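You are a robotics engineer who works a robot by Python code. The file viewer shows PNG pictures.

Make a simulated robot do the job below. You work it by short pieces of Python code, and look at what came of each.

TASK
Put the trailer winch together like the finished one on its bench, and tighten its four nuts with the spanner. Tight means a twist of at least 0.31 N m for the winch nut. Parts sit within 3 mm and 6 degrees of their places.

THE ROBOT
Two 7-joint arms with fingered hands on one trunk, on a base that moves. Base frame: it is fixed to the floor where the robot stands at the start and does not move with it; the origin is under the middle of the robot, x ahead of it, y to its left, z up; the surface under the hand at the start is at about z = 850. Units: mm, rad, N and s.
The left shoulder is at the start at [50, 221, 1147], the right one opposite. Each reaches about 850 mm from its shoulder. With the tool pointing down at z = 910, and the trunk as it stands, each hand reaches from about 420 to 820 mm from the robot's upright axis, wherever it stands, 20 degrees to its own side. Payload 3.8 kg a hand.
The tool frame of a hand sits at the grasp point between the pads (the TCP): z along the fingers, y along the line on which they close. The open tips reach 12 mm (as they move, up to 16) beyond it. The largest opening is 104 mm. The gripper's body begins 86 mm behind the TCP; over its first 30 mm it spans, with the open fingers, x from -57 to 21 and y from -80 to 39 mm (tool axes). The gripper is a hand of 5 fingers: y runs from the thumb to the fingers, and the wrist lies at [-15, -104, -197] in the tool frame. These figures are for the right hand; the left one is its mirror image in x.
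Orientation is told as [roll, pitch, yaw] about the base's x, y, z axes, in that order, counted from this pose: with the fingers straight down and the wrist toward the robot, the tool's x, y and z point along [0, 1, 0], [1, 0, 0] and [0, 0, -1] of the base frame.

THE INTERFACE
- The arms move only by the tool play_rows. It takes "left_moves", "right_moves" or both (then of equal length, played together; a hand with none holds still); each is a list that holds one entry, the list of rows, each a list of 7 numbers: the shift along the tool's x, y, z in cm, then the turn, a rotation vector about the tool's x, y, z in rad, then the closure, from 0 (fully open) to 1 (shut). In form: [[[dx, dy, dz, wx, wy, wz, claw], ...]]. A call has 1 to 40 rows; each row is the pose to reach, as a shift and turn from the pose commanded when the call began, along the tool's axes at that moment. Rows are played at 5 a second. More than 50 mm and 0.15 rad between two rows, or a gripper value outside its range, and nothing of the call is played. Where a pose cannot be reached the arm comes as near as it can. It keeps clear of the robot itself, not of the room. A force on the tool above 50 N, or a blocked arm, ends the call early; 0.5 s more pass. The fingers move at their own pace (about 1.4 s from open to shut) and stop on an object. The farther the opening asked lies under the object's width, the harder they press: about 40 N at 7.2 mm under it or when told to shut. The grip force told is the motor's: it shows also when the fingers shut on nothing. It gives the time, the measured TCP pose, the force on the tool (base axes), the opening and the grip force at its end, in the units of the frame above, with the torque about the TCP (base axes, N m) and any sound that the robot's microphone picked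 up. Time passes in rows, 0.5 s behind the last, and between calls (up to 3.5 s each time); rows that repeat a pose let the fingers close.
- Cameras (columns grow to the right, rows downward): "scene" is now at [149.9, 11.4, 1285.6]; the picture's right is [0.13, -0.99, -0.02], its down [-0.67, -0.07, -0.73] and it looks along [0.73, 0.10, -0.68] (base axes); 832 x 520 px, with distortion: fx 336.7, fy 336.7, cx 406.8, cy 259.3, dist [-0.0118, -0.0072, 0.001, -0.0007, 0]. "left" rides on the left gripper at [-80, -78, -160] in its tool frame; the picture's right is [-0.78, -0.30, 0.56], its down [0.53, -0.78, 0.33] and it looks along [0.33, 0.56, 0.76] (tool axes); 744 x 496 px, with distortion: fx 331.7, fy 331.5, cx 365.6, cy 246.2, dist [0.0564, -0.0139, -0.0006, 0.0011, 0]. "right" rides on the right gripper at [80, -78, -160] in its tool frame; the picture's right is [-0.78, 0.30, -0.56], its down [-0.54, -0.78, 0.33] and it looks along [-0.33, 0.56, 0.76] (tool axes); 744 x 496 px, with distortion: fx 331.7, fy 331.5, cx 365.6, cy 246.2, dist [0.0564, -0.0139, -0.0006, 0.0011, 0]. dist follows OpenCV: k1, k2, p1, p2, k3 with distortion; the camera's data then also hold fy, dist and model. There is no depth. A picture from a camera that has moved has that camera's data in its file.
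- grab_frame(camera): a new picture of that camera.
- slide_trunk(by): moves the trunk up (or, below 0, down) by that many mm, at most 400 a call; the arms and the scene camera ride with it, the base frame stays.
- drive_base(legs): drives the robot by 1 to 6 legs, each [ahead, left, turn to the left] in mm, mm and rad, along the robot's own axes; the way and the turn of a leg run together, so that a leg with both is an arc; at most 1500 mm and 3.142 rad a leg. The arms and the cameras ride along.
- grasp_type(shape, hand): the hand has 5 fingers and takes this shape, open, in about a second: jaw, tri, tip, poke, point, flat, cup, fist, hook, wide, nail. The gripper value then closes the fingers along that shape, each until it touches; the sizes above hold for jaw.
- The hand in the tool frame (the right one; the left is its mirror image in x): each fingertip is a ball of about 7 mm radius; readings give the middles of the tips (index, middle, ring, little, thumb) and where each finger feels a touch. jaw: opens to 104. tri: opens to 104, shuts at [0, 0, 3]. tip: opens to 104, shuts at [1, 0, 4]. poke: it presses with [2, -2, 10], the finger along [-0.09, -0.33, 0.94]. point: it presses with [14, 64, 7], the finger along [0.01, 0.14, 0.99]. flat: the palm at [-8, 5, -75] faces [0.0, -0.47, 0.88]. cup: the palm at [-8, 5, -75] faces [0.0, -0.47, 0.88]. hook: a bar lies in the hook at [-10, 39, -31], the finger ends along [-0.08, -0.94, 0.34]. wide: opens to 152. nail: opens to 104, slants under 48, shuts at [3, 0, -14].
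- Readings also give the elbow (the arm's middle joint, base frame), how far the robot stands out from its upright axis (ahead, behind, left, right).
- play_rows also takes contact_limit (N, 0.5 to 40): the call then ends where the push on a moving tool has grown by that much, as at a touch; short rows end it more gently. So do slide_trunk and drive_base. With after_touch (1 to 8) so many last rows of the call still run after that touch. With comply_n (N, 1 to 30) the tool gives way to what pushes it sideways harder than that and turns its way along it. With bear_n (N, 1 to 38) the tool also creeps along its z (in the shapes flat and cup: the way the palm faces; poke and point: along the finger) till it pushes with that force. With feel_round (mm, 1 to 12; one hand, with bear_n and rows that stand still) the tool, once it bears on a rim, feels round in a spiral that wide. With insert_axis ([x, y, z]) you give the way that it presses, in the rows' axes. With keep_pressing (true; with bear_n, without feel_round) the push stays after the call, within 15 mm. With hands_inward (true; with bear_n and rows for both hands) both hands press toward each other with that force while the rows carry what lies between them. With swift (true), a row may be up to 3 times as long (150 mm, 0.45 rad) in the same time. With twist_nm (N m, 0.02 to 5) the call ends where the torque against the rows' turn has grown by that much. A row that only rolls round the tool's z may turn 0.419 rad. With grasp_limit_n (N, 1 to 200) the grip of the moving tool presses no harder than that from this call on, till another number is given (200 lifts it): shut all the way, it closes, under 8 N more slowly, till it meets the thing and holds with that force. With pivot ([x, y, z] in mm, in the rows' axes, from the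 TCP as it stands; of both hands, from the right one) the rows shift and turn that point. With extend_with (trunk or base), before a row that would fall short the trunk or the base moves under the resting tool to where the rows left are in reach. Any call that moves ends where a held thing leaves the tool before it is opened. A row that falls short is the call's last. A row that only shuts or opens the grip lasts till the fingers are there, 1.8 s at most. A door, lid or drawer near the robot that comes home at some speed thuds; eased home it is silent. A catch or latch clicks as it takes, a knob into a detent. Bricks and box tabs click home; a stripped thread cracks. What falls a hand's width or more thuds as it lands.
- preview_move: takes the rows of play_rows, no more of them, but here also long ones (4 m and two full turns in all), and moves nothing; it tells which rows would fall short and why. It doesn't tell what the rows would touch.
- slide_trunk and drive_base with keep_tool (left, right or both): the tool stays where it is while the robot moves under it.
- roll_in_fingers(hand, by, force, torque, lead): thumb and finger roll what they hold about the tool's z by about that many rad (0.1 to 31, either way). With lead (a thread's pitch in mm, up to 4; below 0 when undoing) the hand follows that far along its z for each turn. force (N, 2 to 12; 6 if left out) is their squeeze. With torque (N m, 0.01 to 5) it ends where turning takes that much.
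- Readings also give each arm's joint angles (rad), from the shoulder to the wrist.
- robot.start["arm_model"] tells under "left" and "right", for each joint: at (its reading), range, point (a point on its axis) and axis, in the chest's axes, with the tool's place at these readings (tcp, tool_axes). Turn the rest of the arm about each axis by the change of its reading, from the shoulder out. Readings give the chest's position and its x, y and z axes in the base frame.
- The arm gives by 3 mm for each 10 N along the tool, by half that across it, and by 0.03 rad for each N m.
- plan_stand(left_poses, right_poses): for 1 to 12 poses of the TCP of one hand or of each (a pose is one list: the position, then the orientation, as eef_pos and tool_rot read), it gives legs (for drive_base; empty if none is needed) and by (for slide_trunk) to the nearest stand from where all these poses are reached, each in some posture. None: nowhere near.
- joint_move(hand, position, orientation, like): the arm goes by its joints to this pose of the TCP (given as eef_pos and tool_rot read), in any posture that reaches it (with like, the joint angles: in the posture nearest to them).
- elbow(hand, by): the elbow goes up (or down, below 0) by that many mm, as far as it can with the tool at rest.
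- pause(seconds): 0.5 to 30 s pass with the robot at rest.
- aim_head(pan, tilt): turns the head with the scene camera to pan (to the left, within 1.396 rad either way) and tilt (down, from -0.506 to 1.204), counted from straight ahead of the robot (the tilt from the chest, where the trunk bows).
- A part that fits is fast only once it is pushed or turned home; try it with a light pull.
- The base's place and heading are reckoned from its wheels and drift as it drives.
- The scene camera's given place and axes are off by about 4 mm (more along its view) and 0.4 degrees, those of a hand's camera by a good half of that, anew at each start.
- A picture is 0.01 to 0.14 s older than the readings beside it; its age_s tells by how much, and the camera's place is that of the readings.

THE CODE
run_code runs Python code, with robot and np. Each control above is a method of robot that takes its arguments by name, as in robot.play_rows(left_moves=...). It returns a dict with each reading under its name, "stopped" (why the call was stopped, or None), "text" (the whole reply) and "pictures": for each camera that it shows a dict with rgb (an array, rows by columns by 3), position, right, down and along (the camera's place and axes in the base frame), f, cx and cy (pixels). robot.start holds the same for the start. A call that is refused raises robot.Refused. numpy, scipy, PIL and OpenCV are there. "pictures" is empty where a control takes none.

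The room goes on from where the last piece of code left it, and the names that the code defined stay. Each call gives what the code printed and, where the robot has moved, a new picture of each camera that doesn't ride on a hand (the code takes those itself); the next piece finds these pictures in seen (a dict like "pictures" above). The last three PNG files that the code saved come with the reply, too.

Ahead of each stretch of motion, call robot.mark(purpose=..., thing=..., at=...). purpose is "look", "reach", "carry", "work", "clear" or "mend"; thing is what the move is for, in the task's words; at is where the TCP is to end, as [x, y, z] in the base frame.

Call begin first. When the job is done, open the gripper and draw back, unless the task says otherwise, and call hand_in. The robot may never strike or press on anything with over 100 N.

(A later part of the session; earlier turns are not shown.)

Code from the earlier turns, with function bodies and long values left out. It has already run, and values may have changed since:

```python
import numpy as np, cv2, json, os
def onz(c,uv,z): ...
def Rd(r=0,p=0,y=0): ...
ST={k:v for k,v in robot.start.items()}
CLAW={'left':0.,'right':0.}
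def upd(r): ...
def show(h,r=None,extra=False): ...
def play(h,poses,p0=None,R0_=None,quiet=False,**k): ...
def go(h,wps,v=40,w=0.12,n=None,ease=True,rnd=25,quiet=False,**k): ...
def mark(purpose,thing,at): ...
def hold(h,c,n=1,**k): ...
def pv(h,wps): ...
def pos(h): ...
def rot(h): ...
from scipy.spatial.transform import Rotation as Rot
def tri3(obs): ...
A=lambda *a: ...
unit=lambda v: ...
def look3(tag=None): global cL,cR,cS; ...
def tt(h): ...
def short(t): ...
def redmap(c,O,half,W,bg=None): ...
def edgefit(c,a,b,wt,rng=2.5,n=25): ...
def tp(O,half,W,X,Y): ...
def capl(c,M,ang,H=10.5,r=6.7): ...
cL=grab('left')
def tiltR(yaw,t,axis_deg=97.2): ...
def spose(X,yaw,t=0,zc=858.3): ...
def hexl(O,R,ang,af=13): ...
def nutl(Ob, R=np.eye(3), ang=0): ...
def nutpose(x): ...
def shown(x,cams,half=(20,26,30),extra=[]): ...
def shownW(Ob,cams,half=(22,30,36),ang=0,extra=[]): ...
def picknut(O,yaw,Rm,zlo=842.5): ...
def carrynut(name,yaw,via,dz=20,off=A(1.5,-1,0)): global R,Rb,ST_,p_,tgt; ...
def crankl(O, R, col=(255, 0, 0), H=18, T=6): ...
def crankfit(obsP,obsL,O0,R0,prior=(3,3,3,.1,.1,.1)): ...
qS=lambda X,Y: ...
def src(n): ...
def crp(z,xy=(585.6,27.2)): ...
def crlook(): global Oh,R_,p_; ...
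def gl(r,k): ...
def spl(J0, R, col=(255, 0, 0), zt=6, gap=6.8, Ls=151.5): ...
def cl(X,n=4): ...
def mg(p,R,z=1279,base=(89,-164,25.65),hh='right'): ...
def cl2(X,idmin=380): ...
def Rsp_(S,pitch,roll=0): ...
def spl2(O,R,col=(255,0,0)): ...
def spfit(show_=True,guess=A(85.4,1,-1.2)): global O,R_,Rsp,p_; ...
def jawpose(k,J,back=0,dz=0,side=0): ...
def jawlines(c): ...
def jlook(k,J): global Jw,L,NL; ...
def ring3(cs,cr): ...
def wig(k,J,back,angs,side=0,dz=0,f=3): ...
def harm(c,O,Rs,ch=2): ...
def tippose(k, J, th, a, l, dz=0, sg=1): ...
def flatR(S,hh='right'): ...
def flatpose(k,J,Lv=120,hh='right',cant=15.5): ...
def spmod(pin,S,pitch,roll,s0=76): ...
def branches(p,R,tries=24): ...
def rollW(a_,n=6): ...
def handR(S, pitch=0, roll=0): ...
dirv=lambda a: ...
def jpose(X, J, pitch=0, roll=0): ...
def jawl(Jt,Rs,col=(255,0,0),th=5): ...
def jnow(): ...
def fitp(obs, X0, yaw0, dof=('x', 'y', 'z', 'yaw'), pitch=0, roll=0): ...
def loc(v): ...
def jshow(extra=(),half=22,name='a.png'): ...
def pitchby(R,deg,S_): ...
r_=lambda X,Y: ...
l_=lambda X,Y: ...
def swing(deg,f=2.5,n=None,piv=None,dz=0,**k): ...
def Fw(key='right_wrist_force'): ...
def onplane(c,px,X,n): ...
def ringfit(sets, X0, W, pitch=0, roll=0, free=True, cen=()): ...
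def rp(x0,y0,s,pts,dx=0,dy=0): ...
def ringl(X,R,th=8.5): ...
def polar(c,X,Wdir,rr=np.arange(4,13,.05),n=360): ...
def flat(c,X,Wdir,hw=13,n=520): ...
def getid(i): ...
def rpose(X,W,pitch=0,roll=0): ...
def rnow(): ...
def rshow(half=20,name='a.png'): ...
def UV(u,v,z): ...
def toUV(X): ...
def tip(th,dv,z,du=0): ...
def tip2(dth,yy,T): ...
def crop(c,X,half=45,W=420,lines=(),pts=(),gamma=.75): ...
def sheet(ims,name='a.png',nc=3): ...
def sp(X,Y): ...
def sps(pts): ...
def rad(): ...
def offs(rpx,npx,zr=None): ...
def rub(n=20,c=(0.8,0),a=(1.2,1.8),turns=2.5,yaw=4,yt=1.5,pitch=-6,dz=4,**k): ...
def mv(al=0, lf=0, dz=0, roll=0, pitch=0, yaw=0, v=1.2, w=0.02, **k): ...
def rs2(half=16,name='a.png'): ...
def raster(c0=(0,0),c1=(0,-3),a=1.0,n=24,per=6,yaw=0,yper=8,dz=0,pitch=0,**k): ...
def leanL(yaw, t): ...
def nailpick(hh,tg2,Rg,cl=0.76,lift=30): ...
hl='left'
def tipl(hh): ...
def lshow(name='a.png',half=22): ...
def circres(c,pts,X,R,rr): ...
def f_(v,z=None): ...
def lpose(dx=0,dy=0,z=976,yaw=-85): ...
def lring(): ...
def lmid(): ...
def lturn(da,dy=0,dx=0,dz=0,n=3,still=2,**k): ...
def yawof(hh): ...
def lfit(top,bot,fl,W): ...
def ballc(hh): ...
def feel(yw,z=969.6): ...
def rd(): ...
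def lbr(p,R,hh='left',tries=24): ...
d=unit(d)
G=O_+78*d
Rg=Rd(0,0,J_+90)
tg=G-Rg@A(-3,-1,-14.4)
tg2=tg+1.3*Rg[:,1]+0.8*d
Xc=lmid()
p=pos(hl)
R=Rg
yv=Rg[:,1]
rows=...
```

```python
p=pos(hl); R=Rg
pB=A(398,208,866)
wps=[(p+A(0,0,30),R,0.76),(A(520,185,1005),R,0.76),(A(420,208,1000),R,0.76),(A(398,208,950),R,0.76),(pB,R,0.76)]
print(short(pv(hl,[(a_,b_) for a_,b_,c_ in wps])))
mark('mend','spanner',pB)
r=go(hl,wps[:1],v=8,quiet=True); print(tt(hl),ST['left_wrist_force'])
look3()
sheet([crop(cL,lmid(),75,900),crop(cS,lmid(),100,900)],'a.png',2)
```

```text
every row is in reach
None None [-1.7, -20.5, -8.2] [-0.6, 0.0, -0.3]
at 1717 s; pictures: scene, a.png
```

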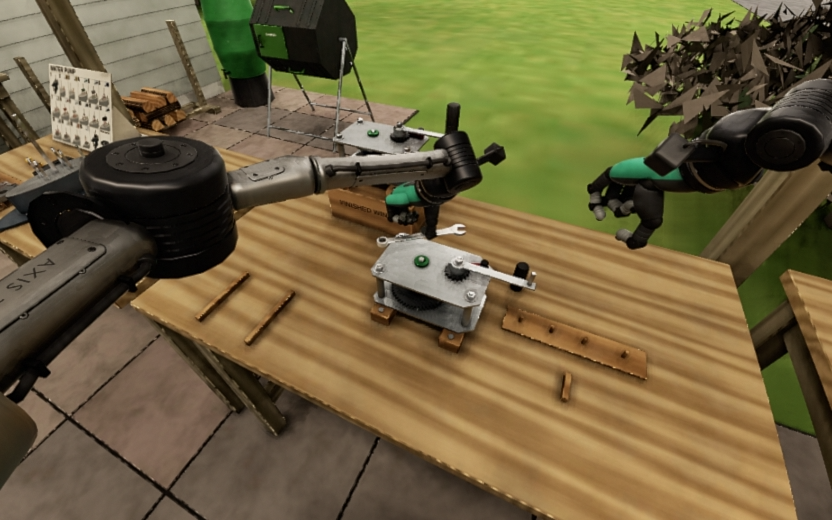

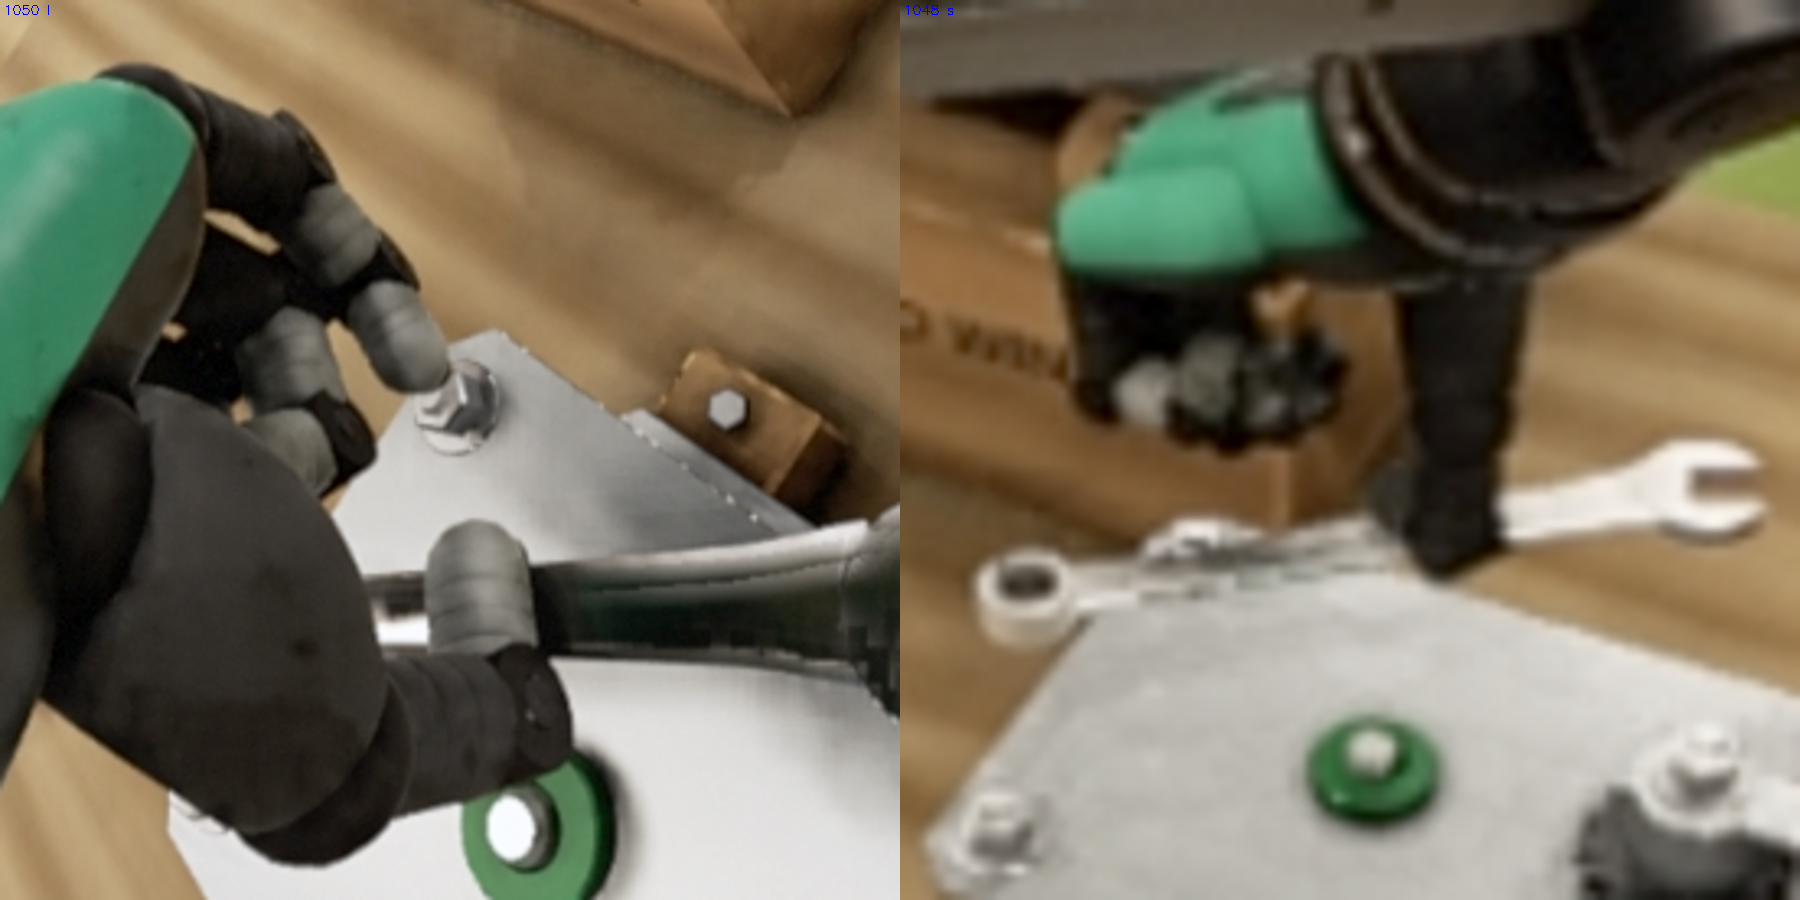

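```python
r=go(hl,wps[1:],v=22,w=0.08)
look3()
sheet([crop(cL,lmid(),75,900),crop(cS,lmid(),130,900)],'a.png',2)
```

```text
left t 1721.2 pos [411.1, 217.5, 866.1] rot [ 0.1 -0.3 68.8] F [-0.4, -0.3, -1.4] T [0.05, -0.02, -0.03] w 24.2 g 0.1 stopped None
   | left_touch: [-, -, -, -, [-2.5, -20.5, -8.0]]
   | left joints allow a turn about the tool's z of: [1.396, -1.396]
at 1721 s; pictures: scene, a.png
```

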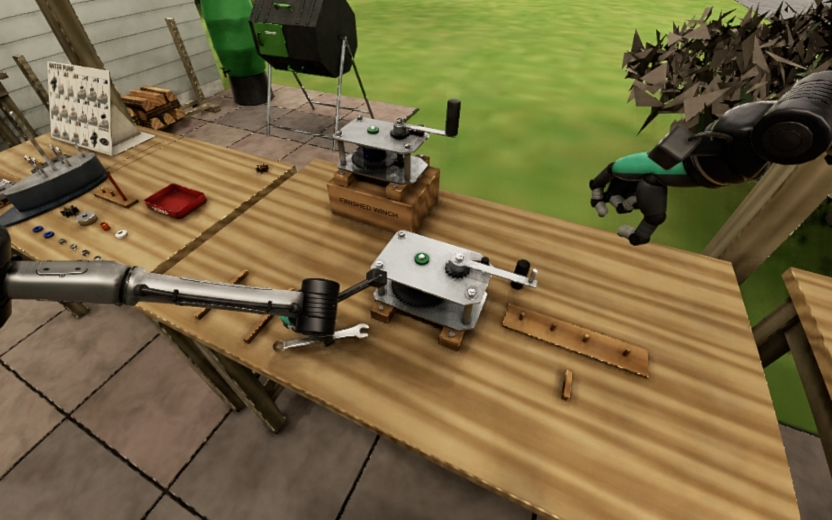

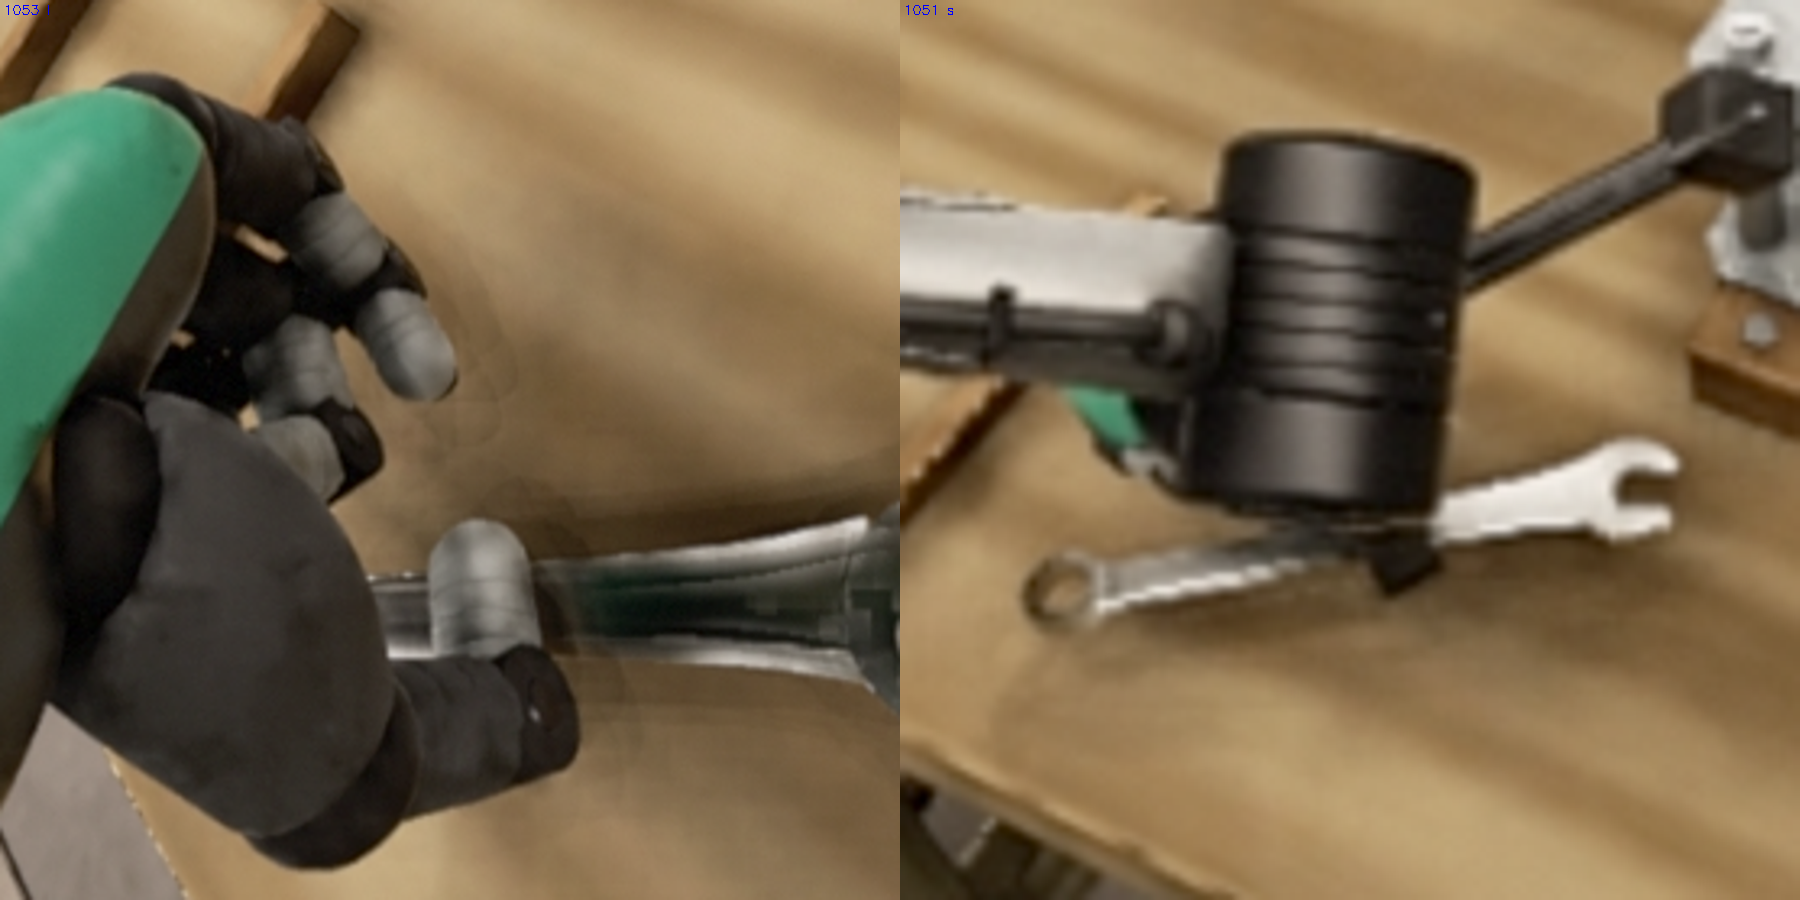

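```python
r=go(hl,[(A(408,238,864),Rg,0.76)],v=12,quiet=True)
r=upd(robot.grasp_type(shape='tip',hand='left')); CLAW[hl]=0; show(hl,r); print(r['text'][-300:])
look3()
sheet([crop(cL,A(395,200,860),110,900),crop(cS,A(395,200,860),130,900)],'a.png',2)
```

```text
left t 1723.6 pos [418.0, 246.7, 864.4] rot [ 0.1 -0.4 68.8] F [-0.1, 0.0, -1.4] T [0.01, -0.01, 0.0] w 92.5 g 0.1 stopped None
   | left_touch: [-, -, -, -, [1.3, -64.5, 1.6]]
, 1304.4]
trunk travel left (down, up): [-351.0, 106.0]
robot x, y, heading: [107.3, -159.8, 0.462]
stands out: [556.0, 368.0, 492.0, 558.0]
chest position: [88.8, -173.0, 1278.9]
chest axes: [[0.8941, 0.4467, -0.0318], [-0.4469, 0.8946, 0.0], [0.0285, 0.0142, 0.9995]]
head pan, tilt: [0.099, 0.752]
at 1724 s; pictures: scene, a.png
```

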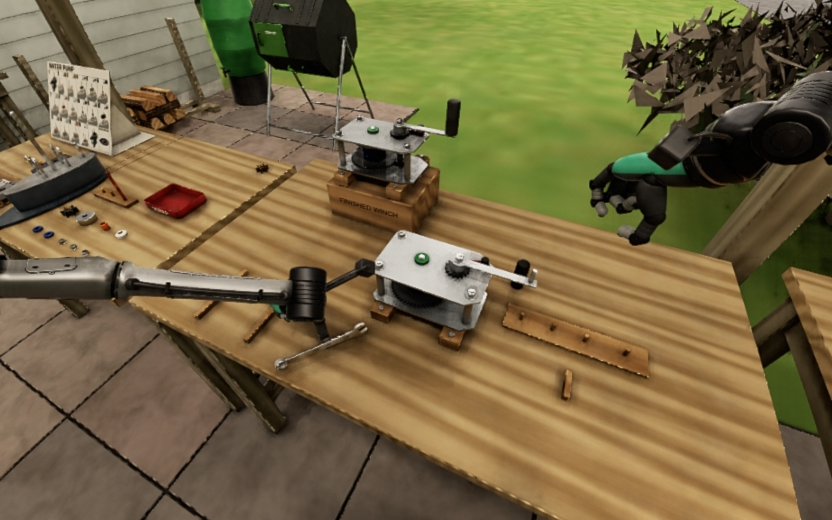

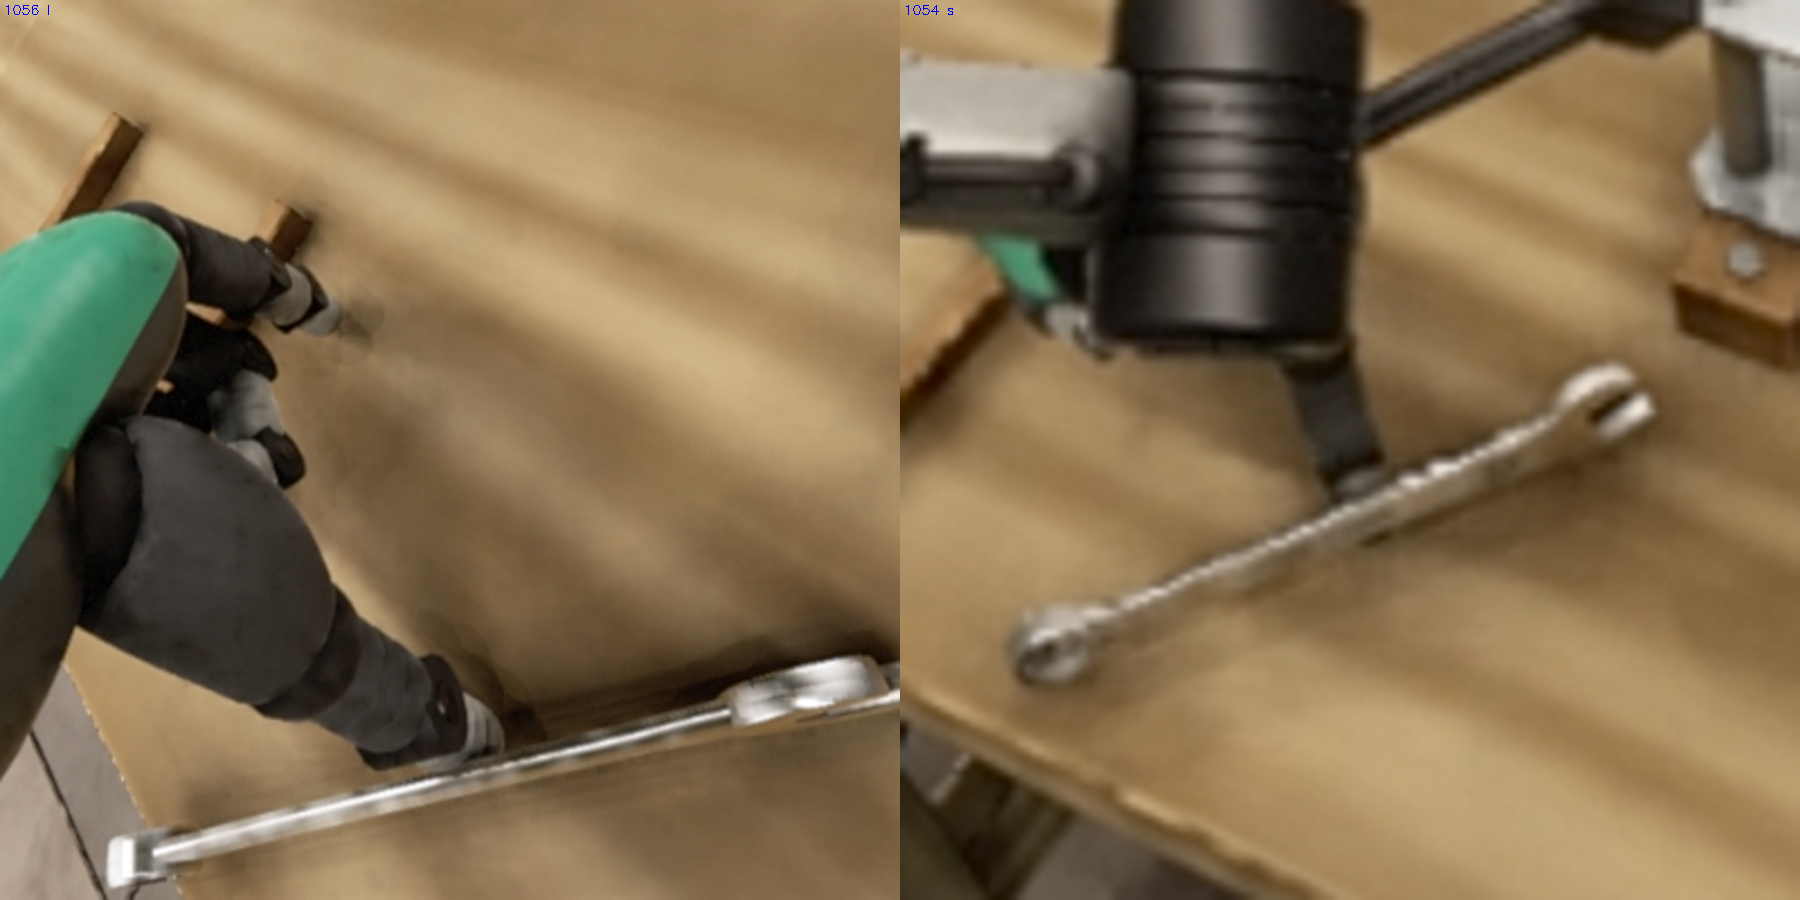

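```python
print(ST['left_fingertips'])
p=pos(hl); R=rot(hl); th=p+R@A(*ST['left_fingertips'][4])
Rt=Rot.from_rotvec(R[:,0]*np.radians(-6)).as_matrix()
print('index rises by',(Rt@(R@A(0,115,0)))[2])
R2=Rt@R; p2=th+Rt@(p-th)
r=go(hl,[(p2+A(0,0,-1),R2,0)],n=3,quiet=True,contact_limit=6); print(r['stopped'],tt(hl),ST['left_wrist_force'])
r=hold(hl,0,6,bear_n=10)
print(tipl(hl))
look3()
sheet([crop(cL,th,70,900),crop(cS,th,110,900)],'a.png',2)
```

```text
[[-0.4, 58.2, 2.3], [9.2, -4.1, -47.5], [25.3, -7.3, -55.0], [36.0, -7.9, -61.8], [0.0, -59.3, 1.8]]
index rises by 12.821038314722736
None None None [0.2, -60.8, 2.9] [-0.2, -0.2, -0.7]
left t 1728.8 pos [420.2, 247.8, 864.4] rot [-0.1 -5.1 68.9] F [-1.2, 2.3, 11.2] T [-0.58, 0.23, -0.11] w 87.0 g 0.0 stopped None
   | left_mean force: [-0.02, 1.8, 7.43]
   | left_touch: [-, -, -, -, [-0.2, -61.6, 4.0]]
   | right_mean force: [0.03, 0.16, 0.09]
   | left joints allow a turn about the tool's z of: [1.396, -1.396]
[array([430.9 , 294.24, 867.2 ]), array([387.81, 188.64, 857.12])]
at 1729 s; pictures: scene, a.png
```

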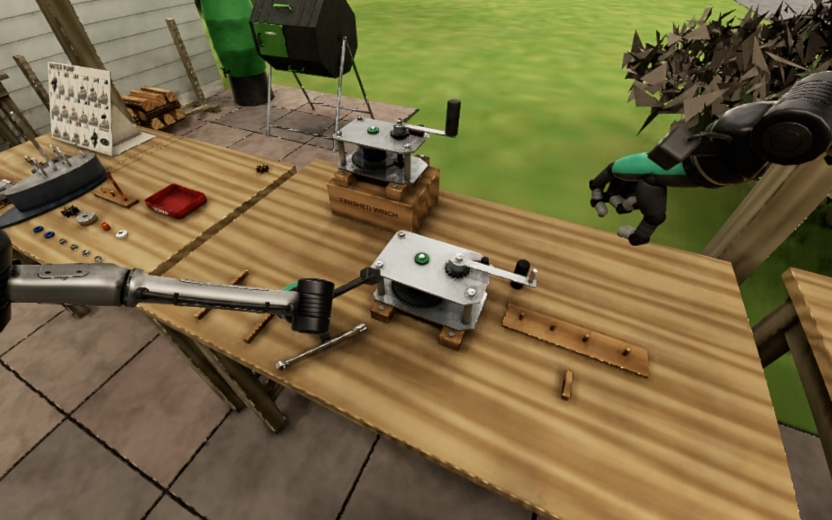

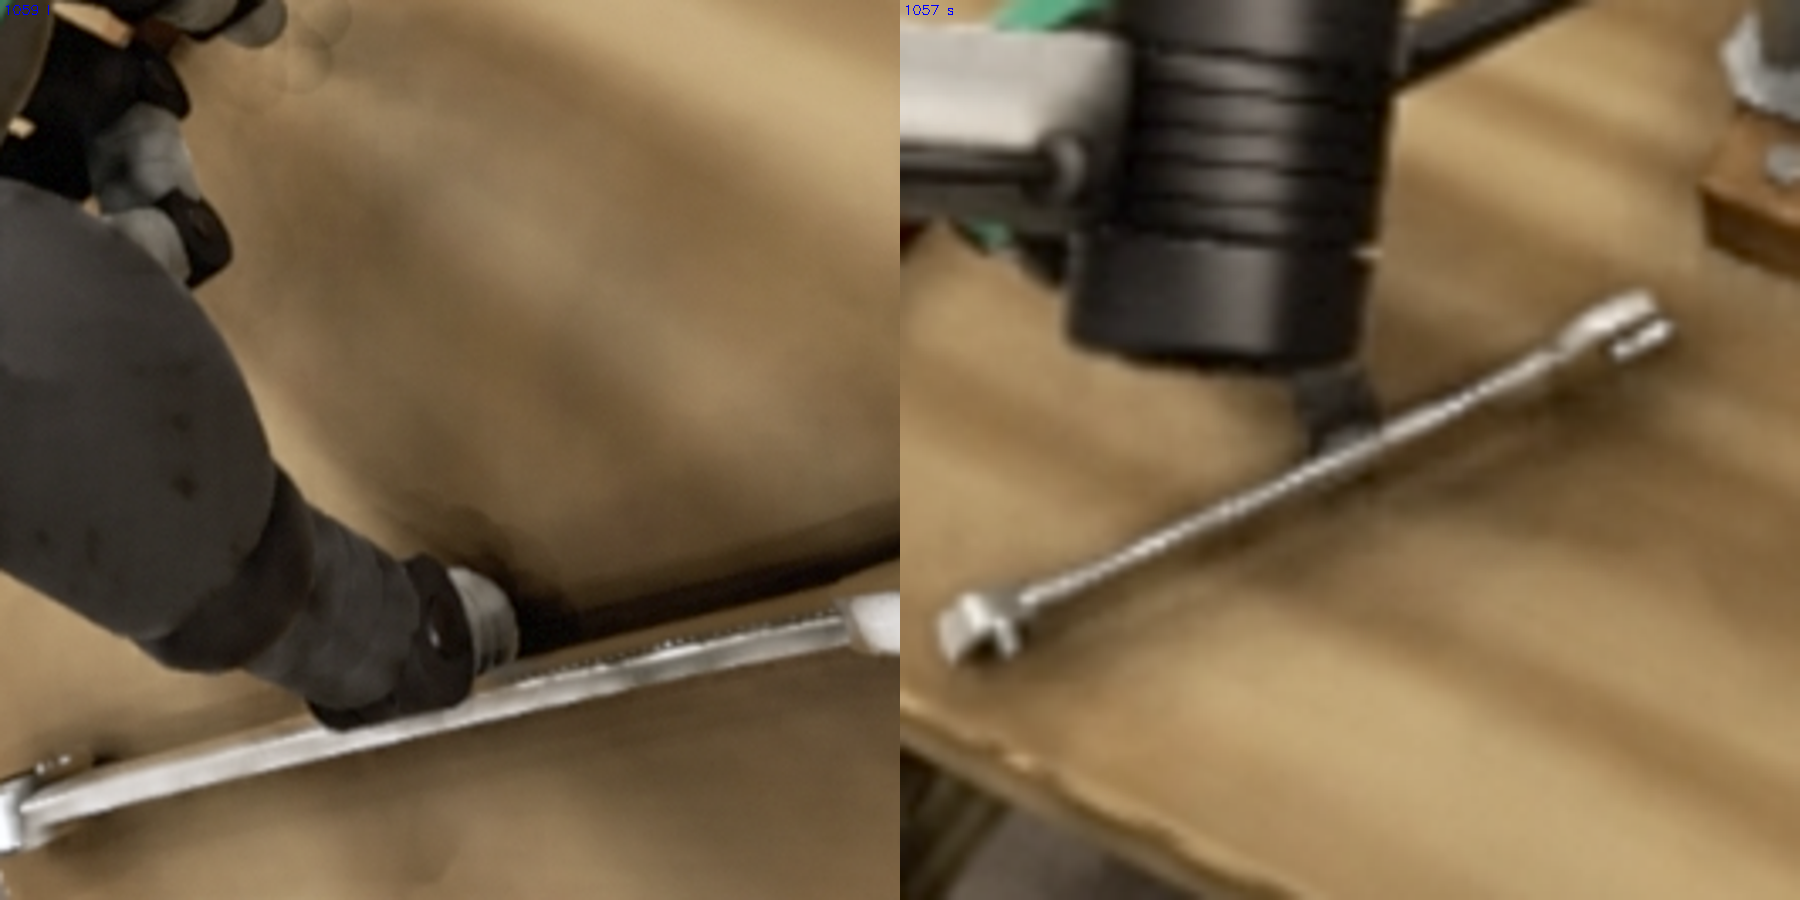

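```python
p=pos(hl); R=rot(hl); yv=unit(R[:,1]*A(1,1,0))
r=play(hl,[(p+yv*2+A(0,0,1),R,0),(p+yv*6+A(0,0,2.5),R,0),(p+yv*11+A(0,0,3),R,0),(p+yv*14+A(0,0,5),R,0),(p+yv*15+A(0,0,9),R,0)])
print(tipl(hl))
look3()
sheet([crop(cL,th,70,900),crop(cS,th,110,900)],'a.png',2)
```

```text
left t 1732.2 pos [425.4, 261.9, 868.7] rot [ 0.1 -6.  68.8] F [0.1, -0.5, -0.8] T [0.05, -0.04, 0.05] w 84.8 g 0.1 stopped None
   | left_touch: [-, -, -, -, [-1.8, -62.8, 0.7]]
   | left joints allow a turn about the tool's z of: [1.396, -1.571]
[array([436.33, 308.2 , 872.39]), array([395.96, 201.35, 861.57])]
at 1732 s; pictures: scene, a.png
```

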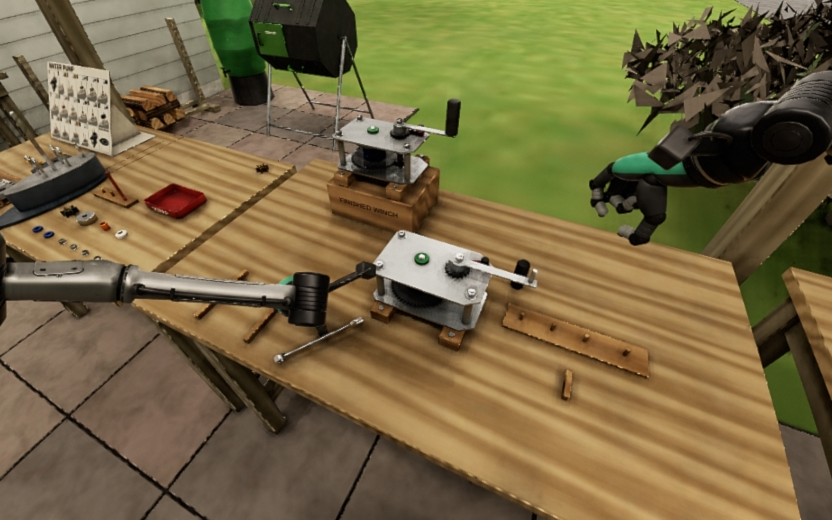

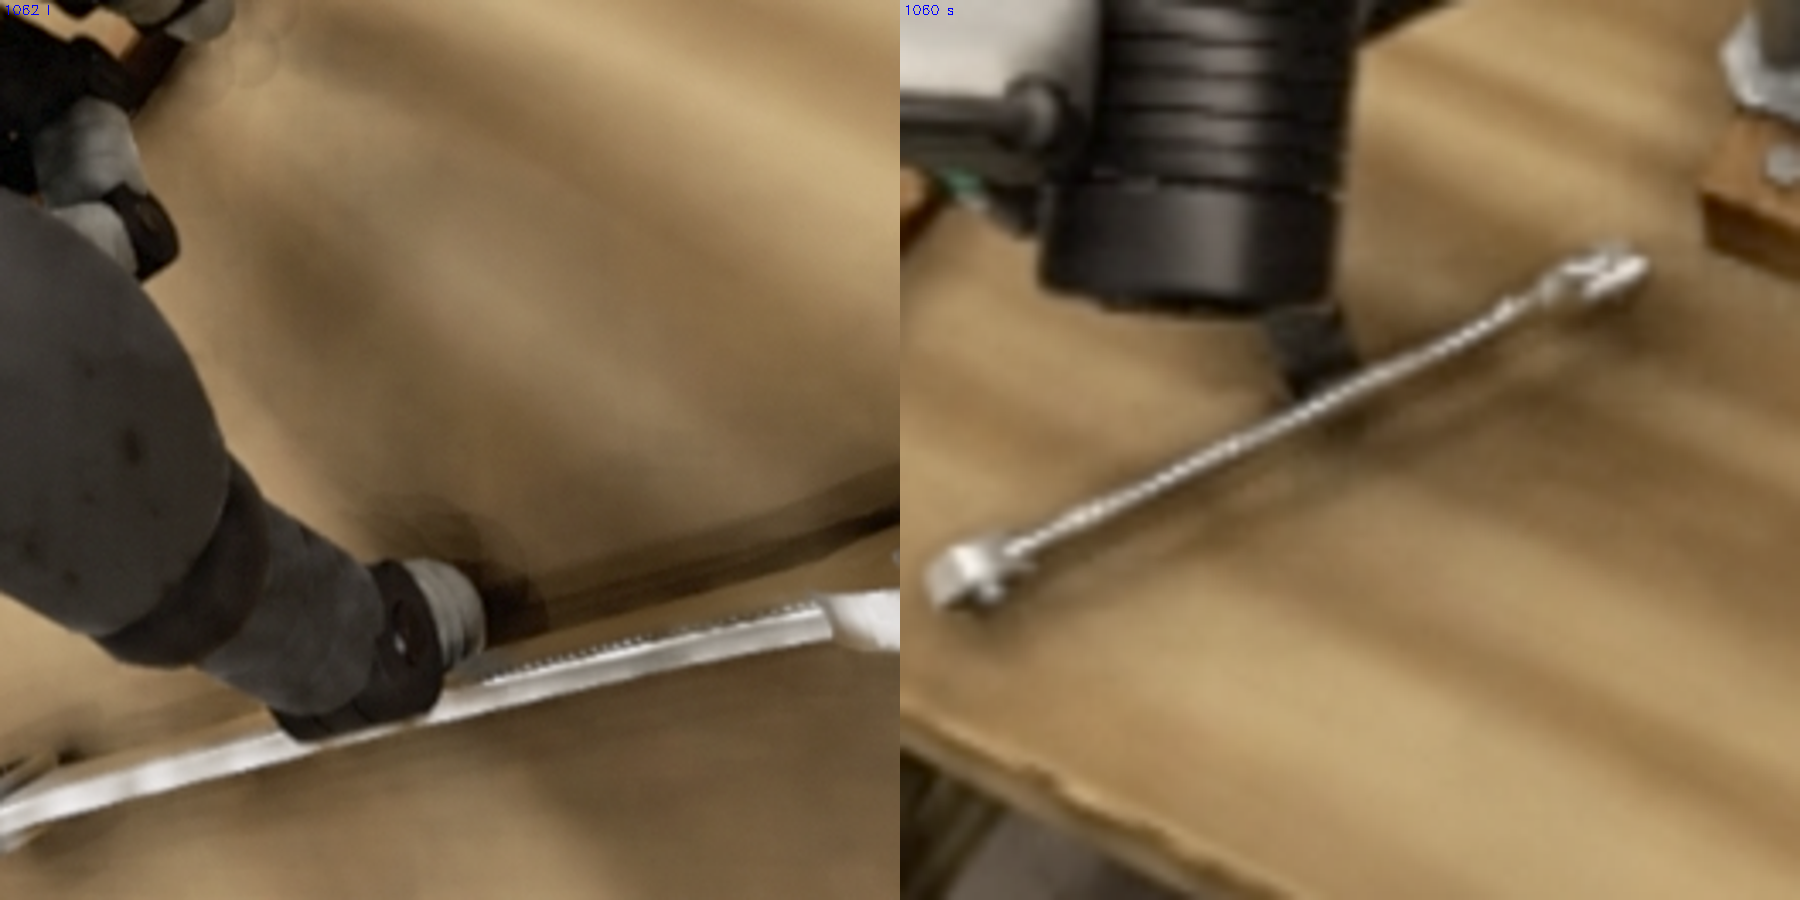

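```python
Xc=A(480,150,870)
sheet([crop(cL,Xc,70,900),crop(cS,Xc,70,900)],'a.png',2)
```

```text
at 1732 s; pictures: a.png
```

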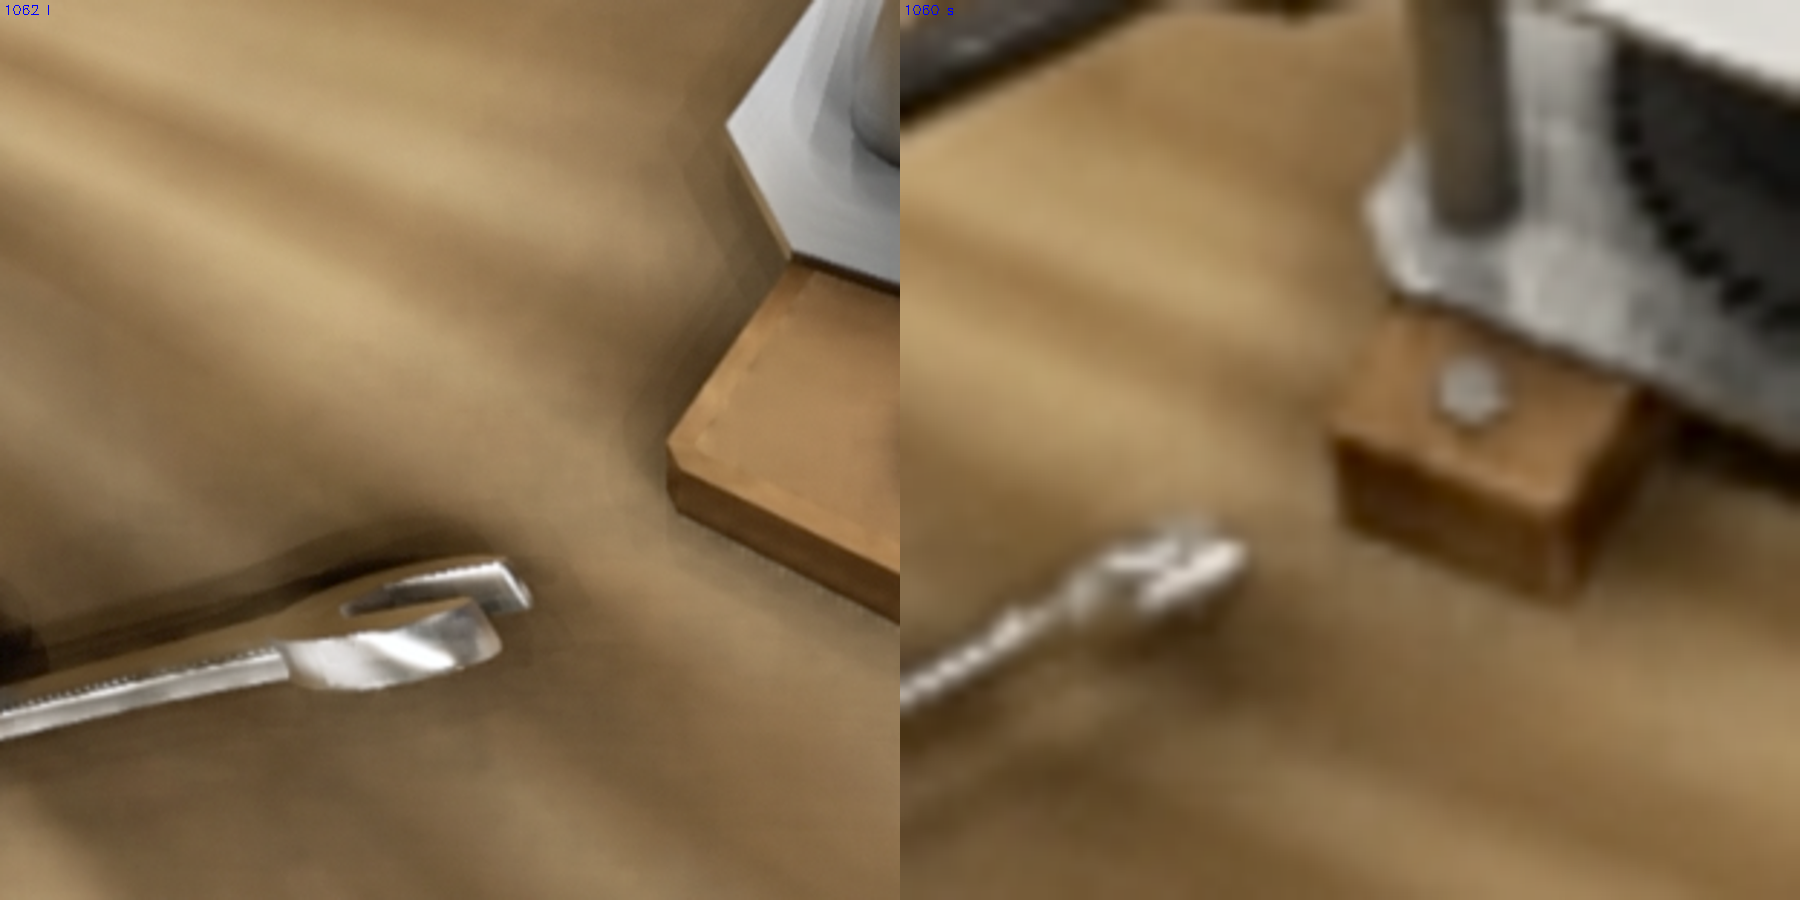

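```python
print('foot corner',tri3([sp(672,455),sp(1333,428)]),'plate corner',tri3([sp(793,252),sp(1392,290)]))
for z in (874,880): print(onz(*sp(1555,512),z),onz(*sp(1470,392),z+4),onz(*sp(1333,428),z))
print('tip up',tri3([sp(490,630),sp(1240,552)]),'tip low',tri3([sp(515,585),sp(1195,528)]), 'neck',tri3([sp(290,662),sp(1075,605)]))
```

```text
foot corner (array([479.58, 152.89, 878.55]), [0.3, 0.3]) plate corner (array([500.74, 156.27, 886.75]), [0.8, 0.8])
[486.76 118.73 874.  ] [495.74 139.98 878.  ] [481.88 155.44 874.  ]
[483.33 116.07 880.  ] [492.18 137.06 884.  ] [478.5  152.37 880.  ]
tip up (array([454.38, 152.79, 877.43]), [1.0, 1.0]) tip low (array([457.03, 157.32, 877.4 ]), [3.5, 3.5]) neck (array([435.48, 165.46, 877.54]), [1.0, 1.0])
at 1732 s; pictures: none, as the robot has not moved
```

```python
p=pos(hl); R=rot(hl); S_=A(38,-22,0)
mark('mend','spanner',p+S_+A(0,0,-3))
r=go(hl,[(p+A(0,0,33),R,0),(p+S_+A(0,0,33),R,0),(p+S_+A(0,0,24),R,0)],v=12,rnd=6,quiet=True)
look3(); i1=crop(cL,Xc,70,600); i2=crop(cS,A(440,170,870),110,600)
r=go(hl,[(p+S_+A(0,0,-4),R,0)],v=2.5,contact_limit=25)
print(tipl(hl))
look3()
sheet([i1,i2,crop(cS,A(440,170,870),110,600),crop(cL,A(440,170,870),110,600)],'a.png',2)
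```

```text
left t 1738.1 pos [463.8, 239.7, 864.5] rot [ 0.1 -6.  68.8] F [0.5, 0.1, 1.8] T [-0.13, 0.06, 0.01] w 96.7 g 0.0 stopped None
   | left_touch: [-, -, -, -, [-0.5, -59.9, 7.5]]
   | left joints allow a turn about the tool's z of: [1.396, -1.571]
[array([474.41, 285.45, 868.25]), array([428.67, 176.01, 856.35])]
at 1738 s; pictures: scene, a.png
```

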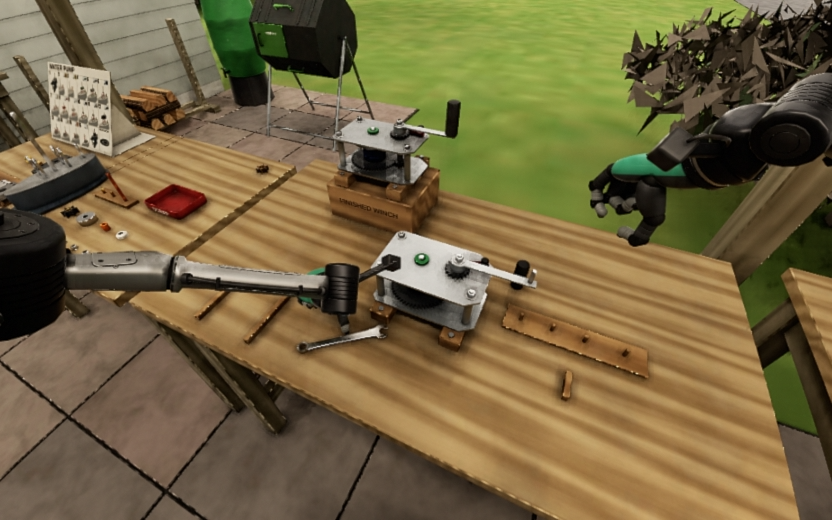

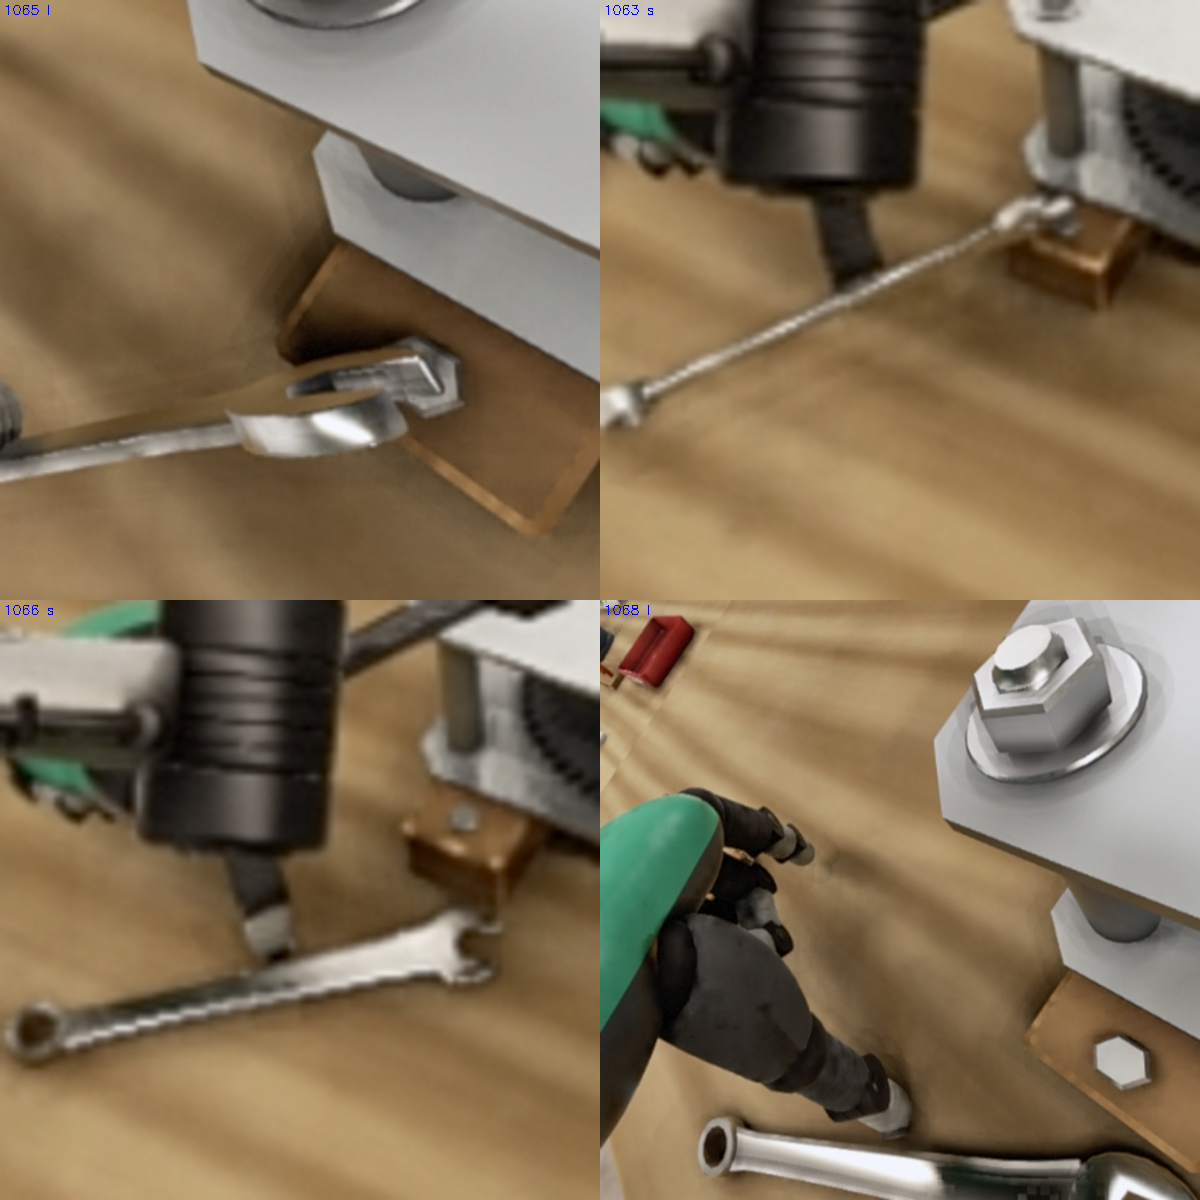

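```python
Or=onz(*sp(717,1147),858.5); Os=onz(*sp(38,1028),858.5); ths=onz(*sp(458,945),856.5); print(Or,Os,ths)
dd=unit((ths-Os)*A(1,1,0)); J_=np.degrees(np.arctan2(dd[1],dd[0])); print(J_,np.linalg.norm(ths-Os))
G=Or+78*dd; G[2]=857.4; Rg=Rd(0,0,J_+90); tg=G-Rg@A(-3,-1,-14.4); print(tg)
mark('reach','spanner',tg)
p=pos(hl)
r=go(hl,[(p+A(0,0,22),rot(hl),0),((p+tg)/2+A(0,0,45),Rd(0,-2,62),0)],v=16,quiet=True)
r=upd(robot.grasp_type(shape='nail',hand='left')); CLAW[hl]=0
r=go(hl,[(tg+A(0,0,38),Rg,0.6),(tg+A(0,0,11),Rg,0.76)],v=12,w=0.06)
look3()
T=[(np.array([A(t[0],t[1],854)+7*dirv(a) for a in range(0,361,20)]),(0,255,0)) for t in tipl(hl)]
sheet([crop(cL,G+35*dd,75,900,T),crop(cS,G,110,900)],'a.png',2)
```

```text
[356.39 217.52 858.5 ] [357.69 221.75 858.5 ] [461.69 119.97 856.5 ]
-44.381891241575055 145.53021931572368
[410.69 165.78 843.  ]
left t 1743.0 pos [424.9, 174.1, 853.4] rot [-0.2 -0.1 46.1] F [-0.8, -0.1, -0.4] T [0.01, -0.03, 0.01] w 26.2 g 4.8 stopped None
   | left joints allow a turn about the tool's z of: [1.222, -1.745]
at 1743 s; pictures: scene, a.png
```

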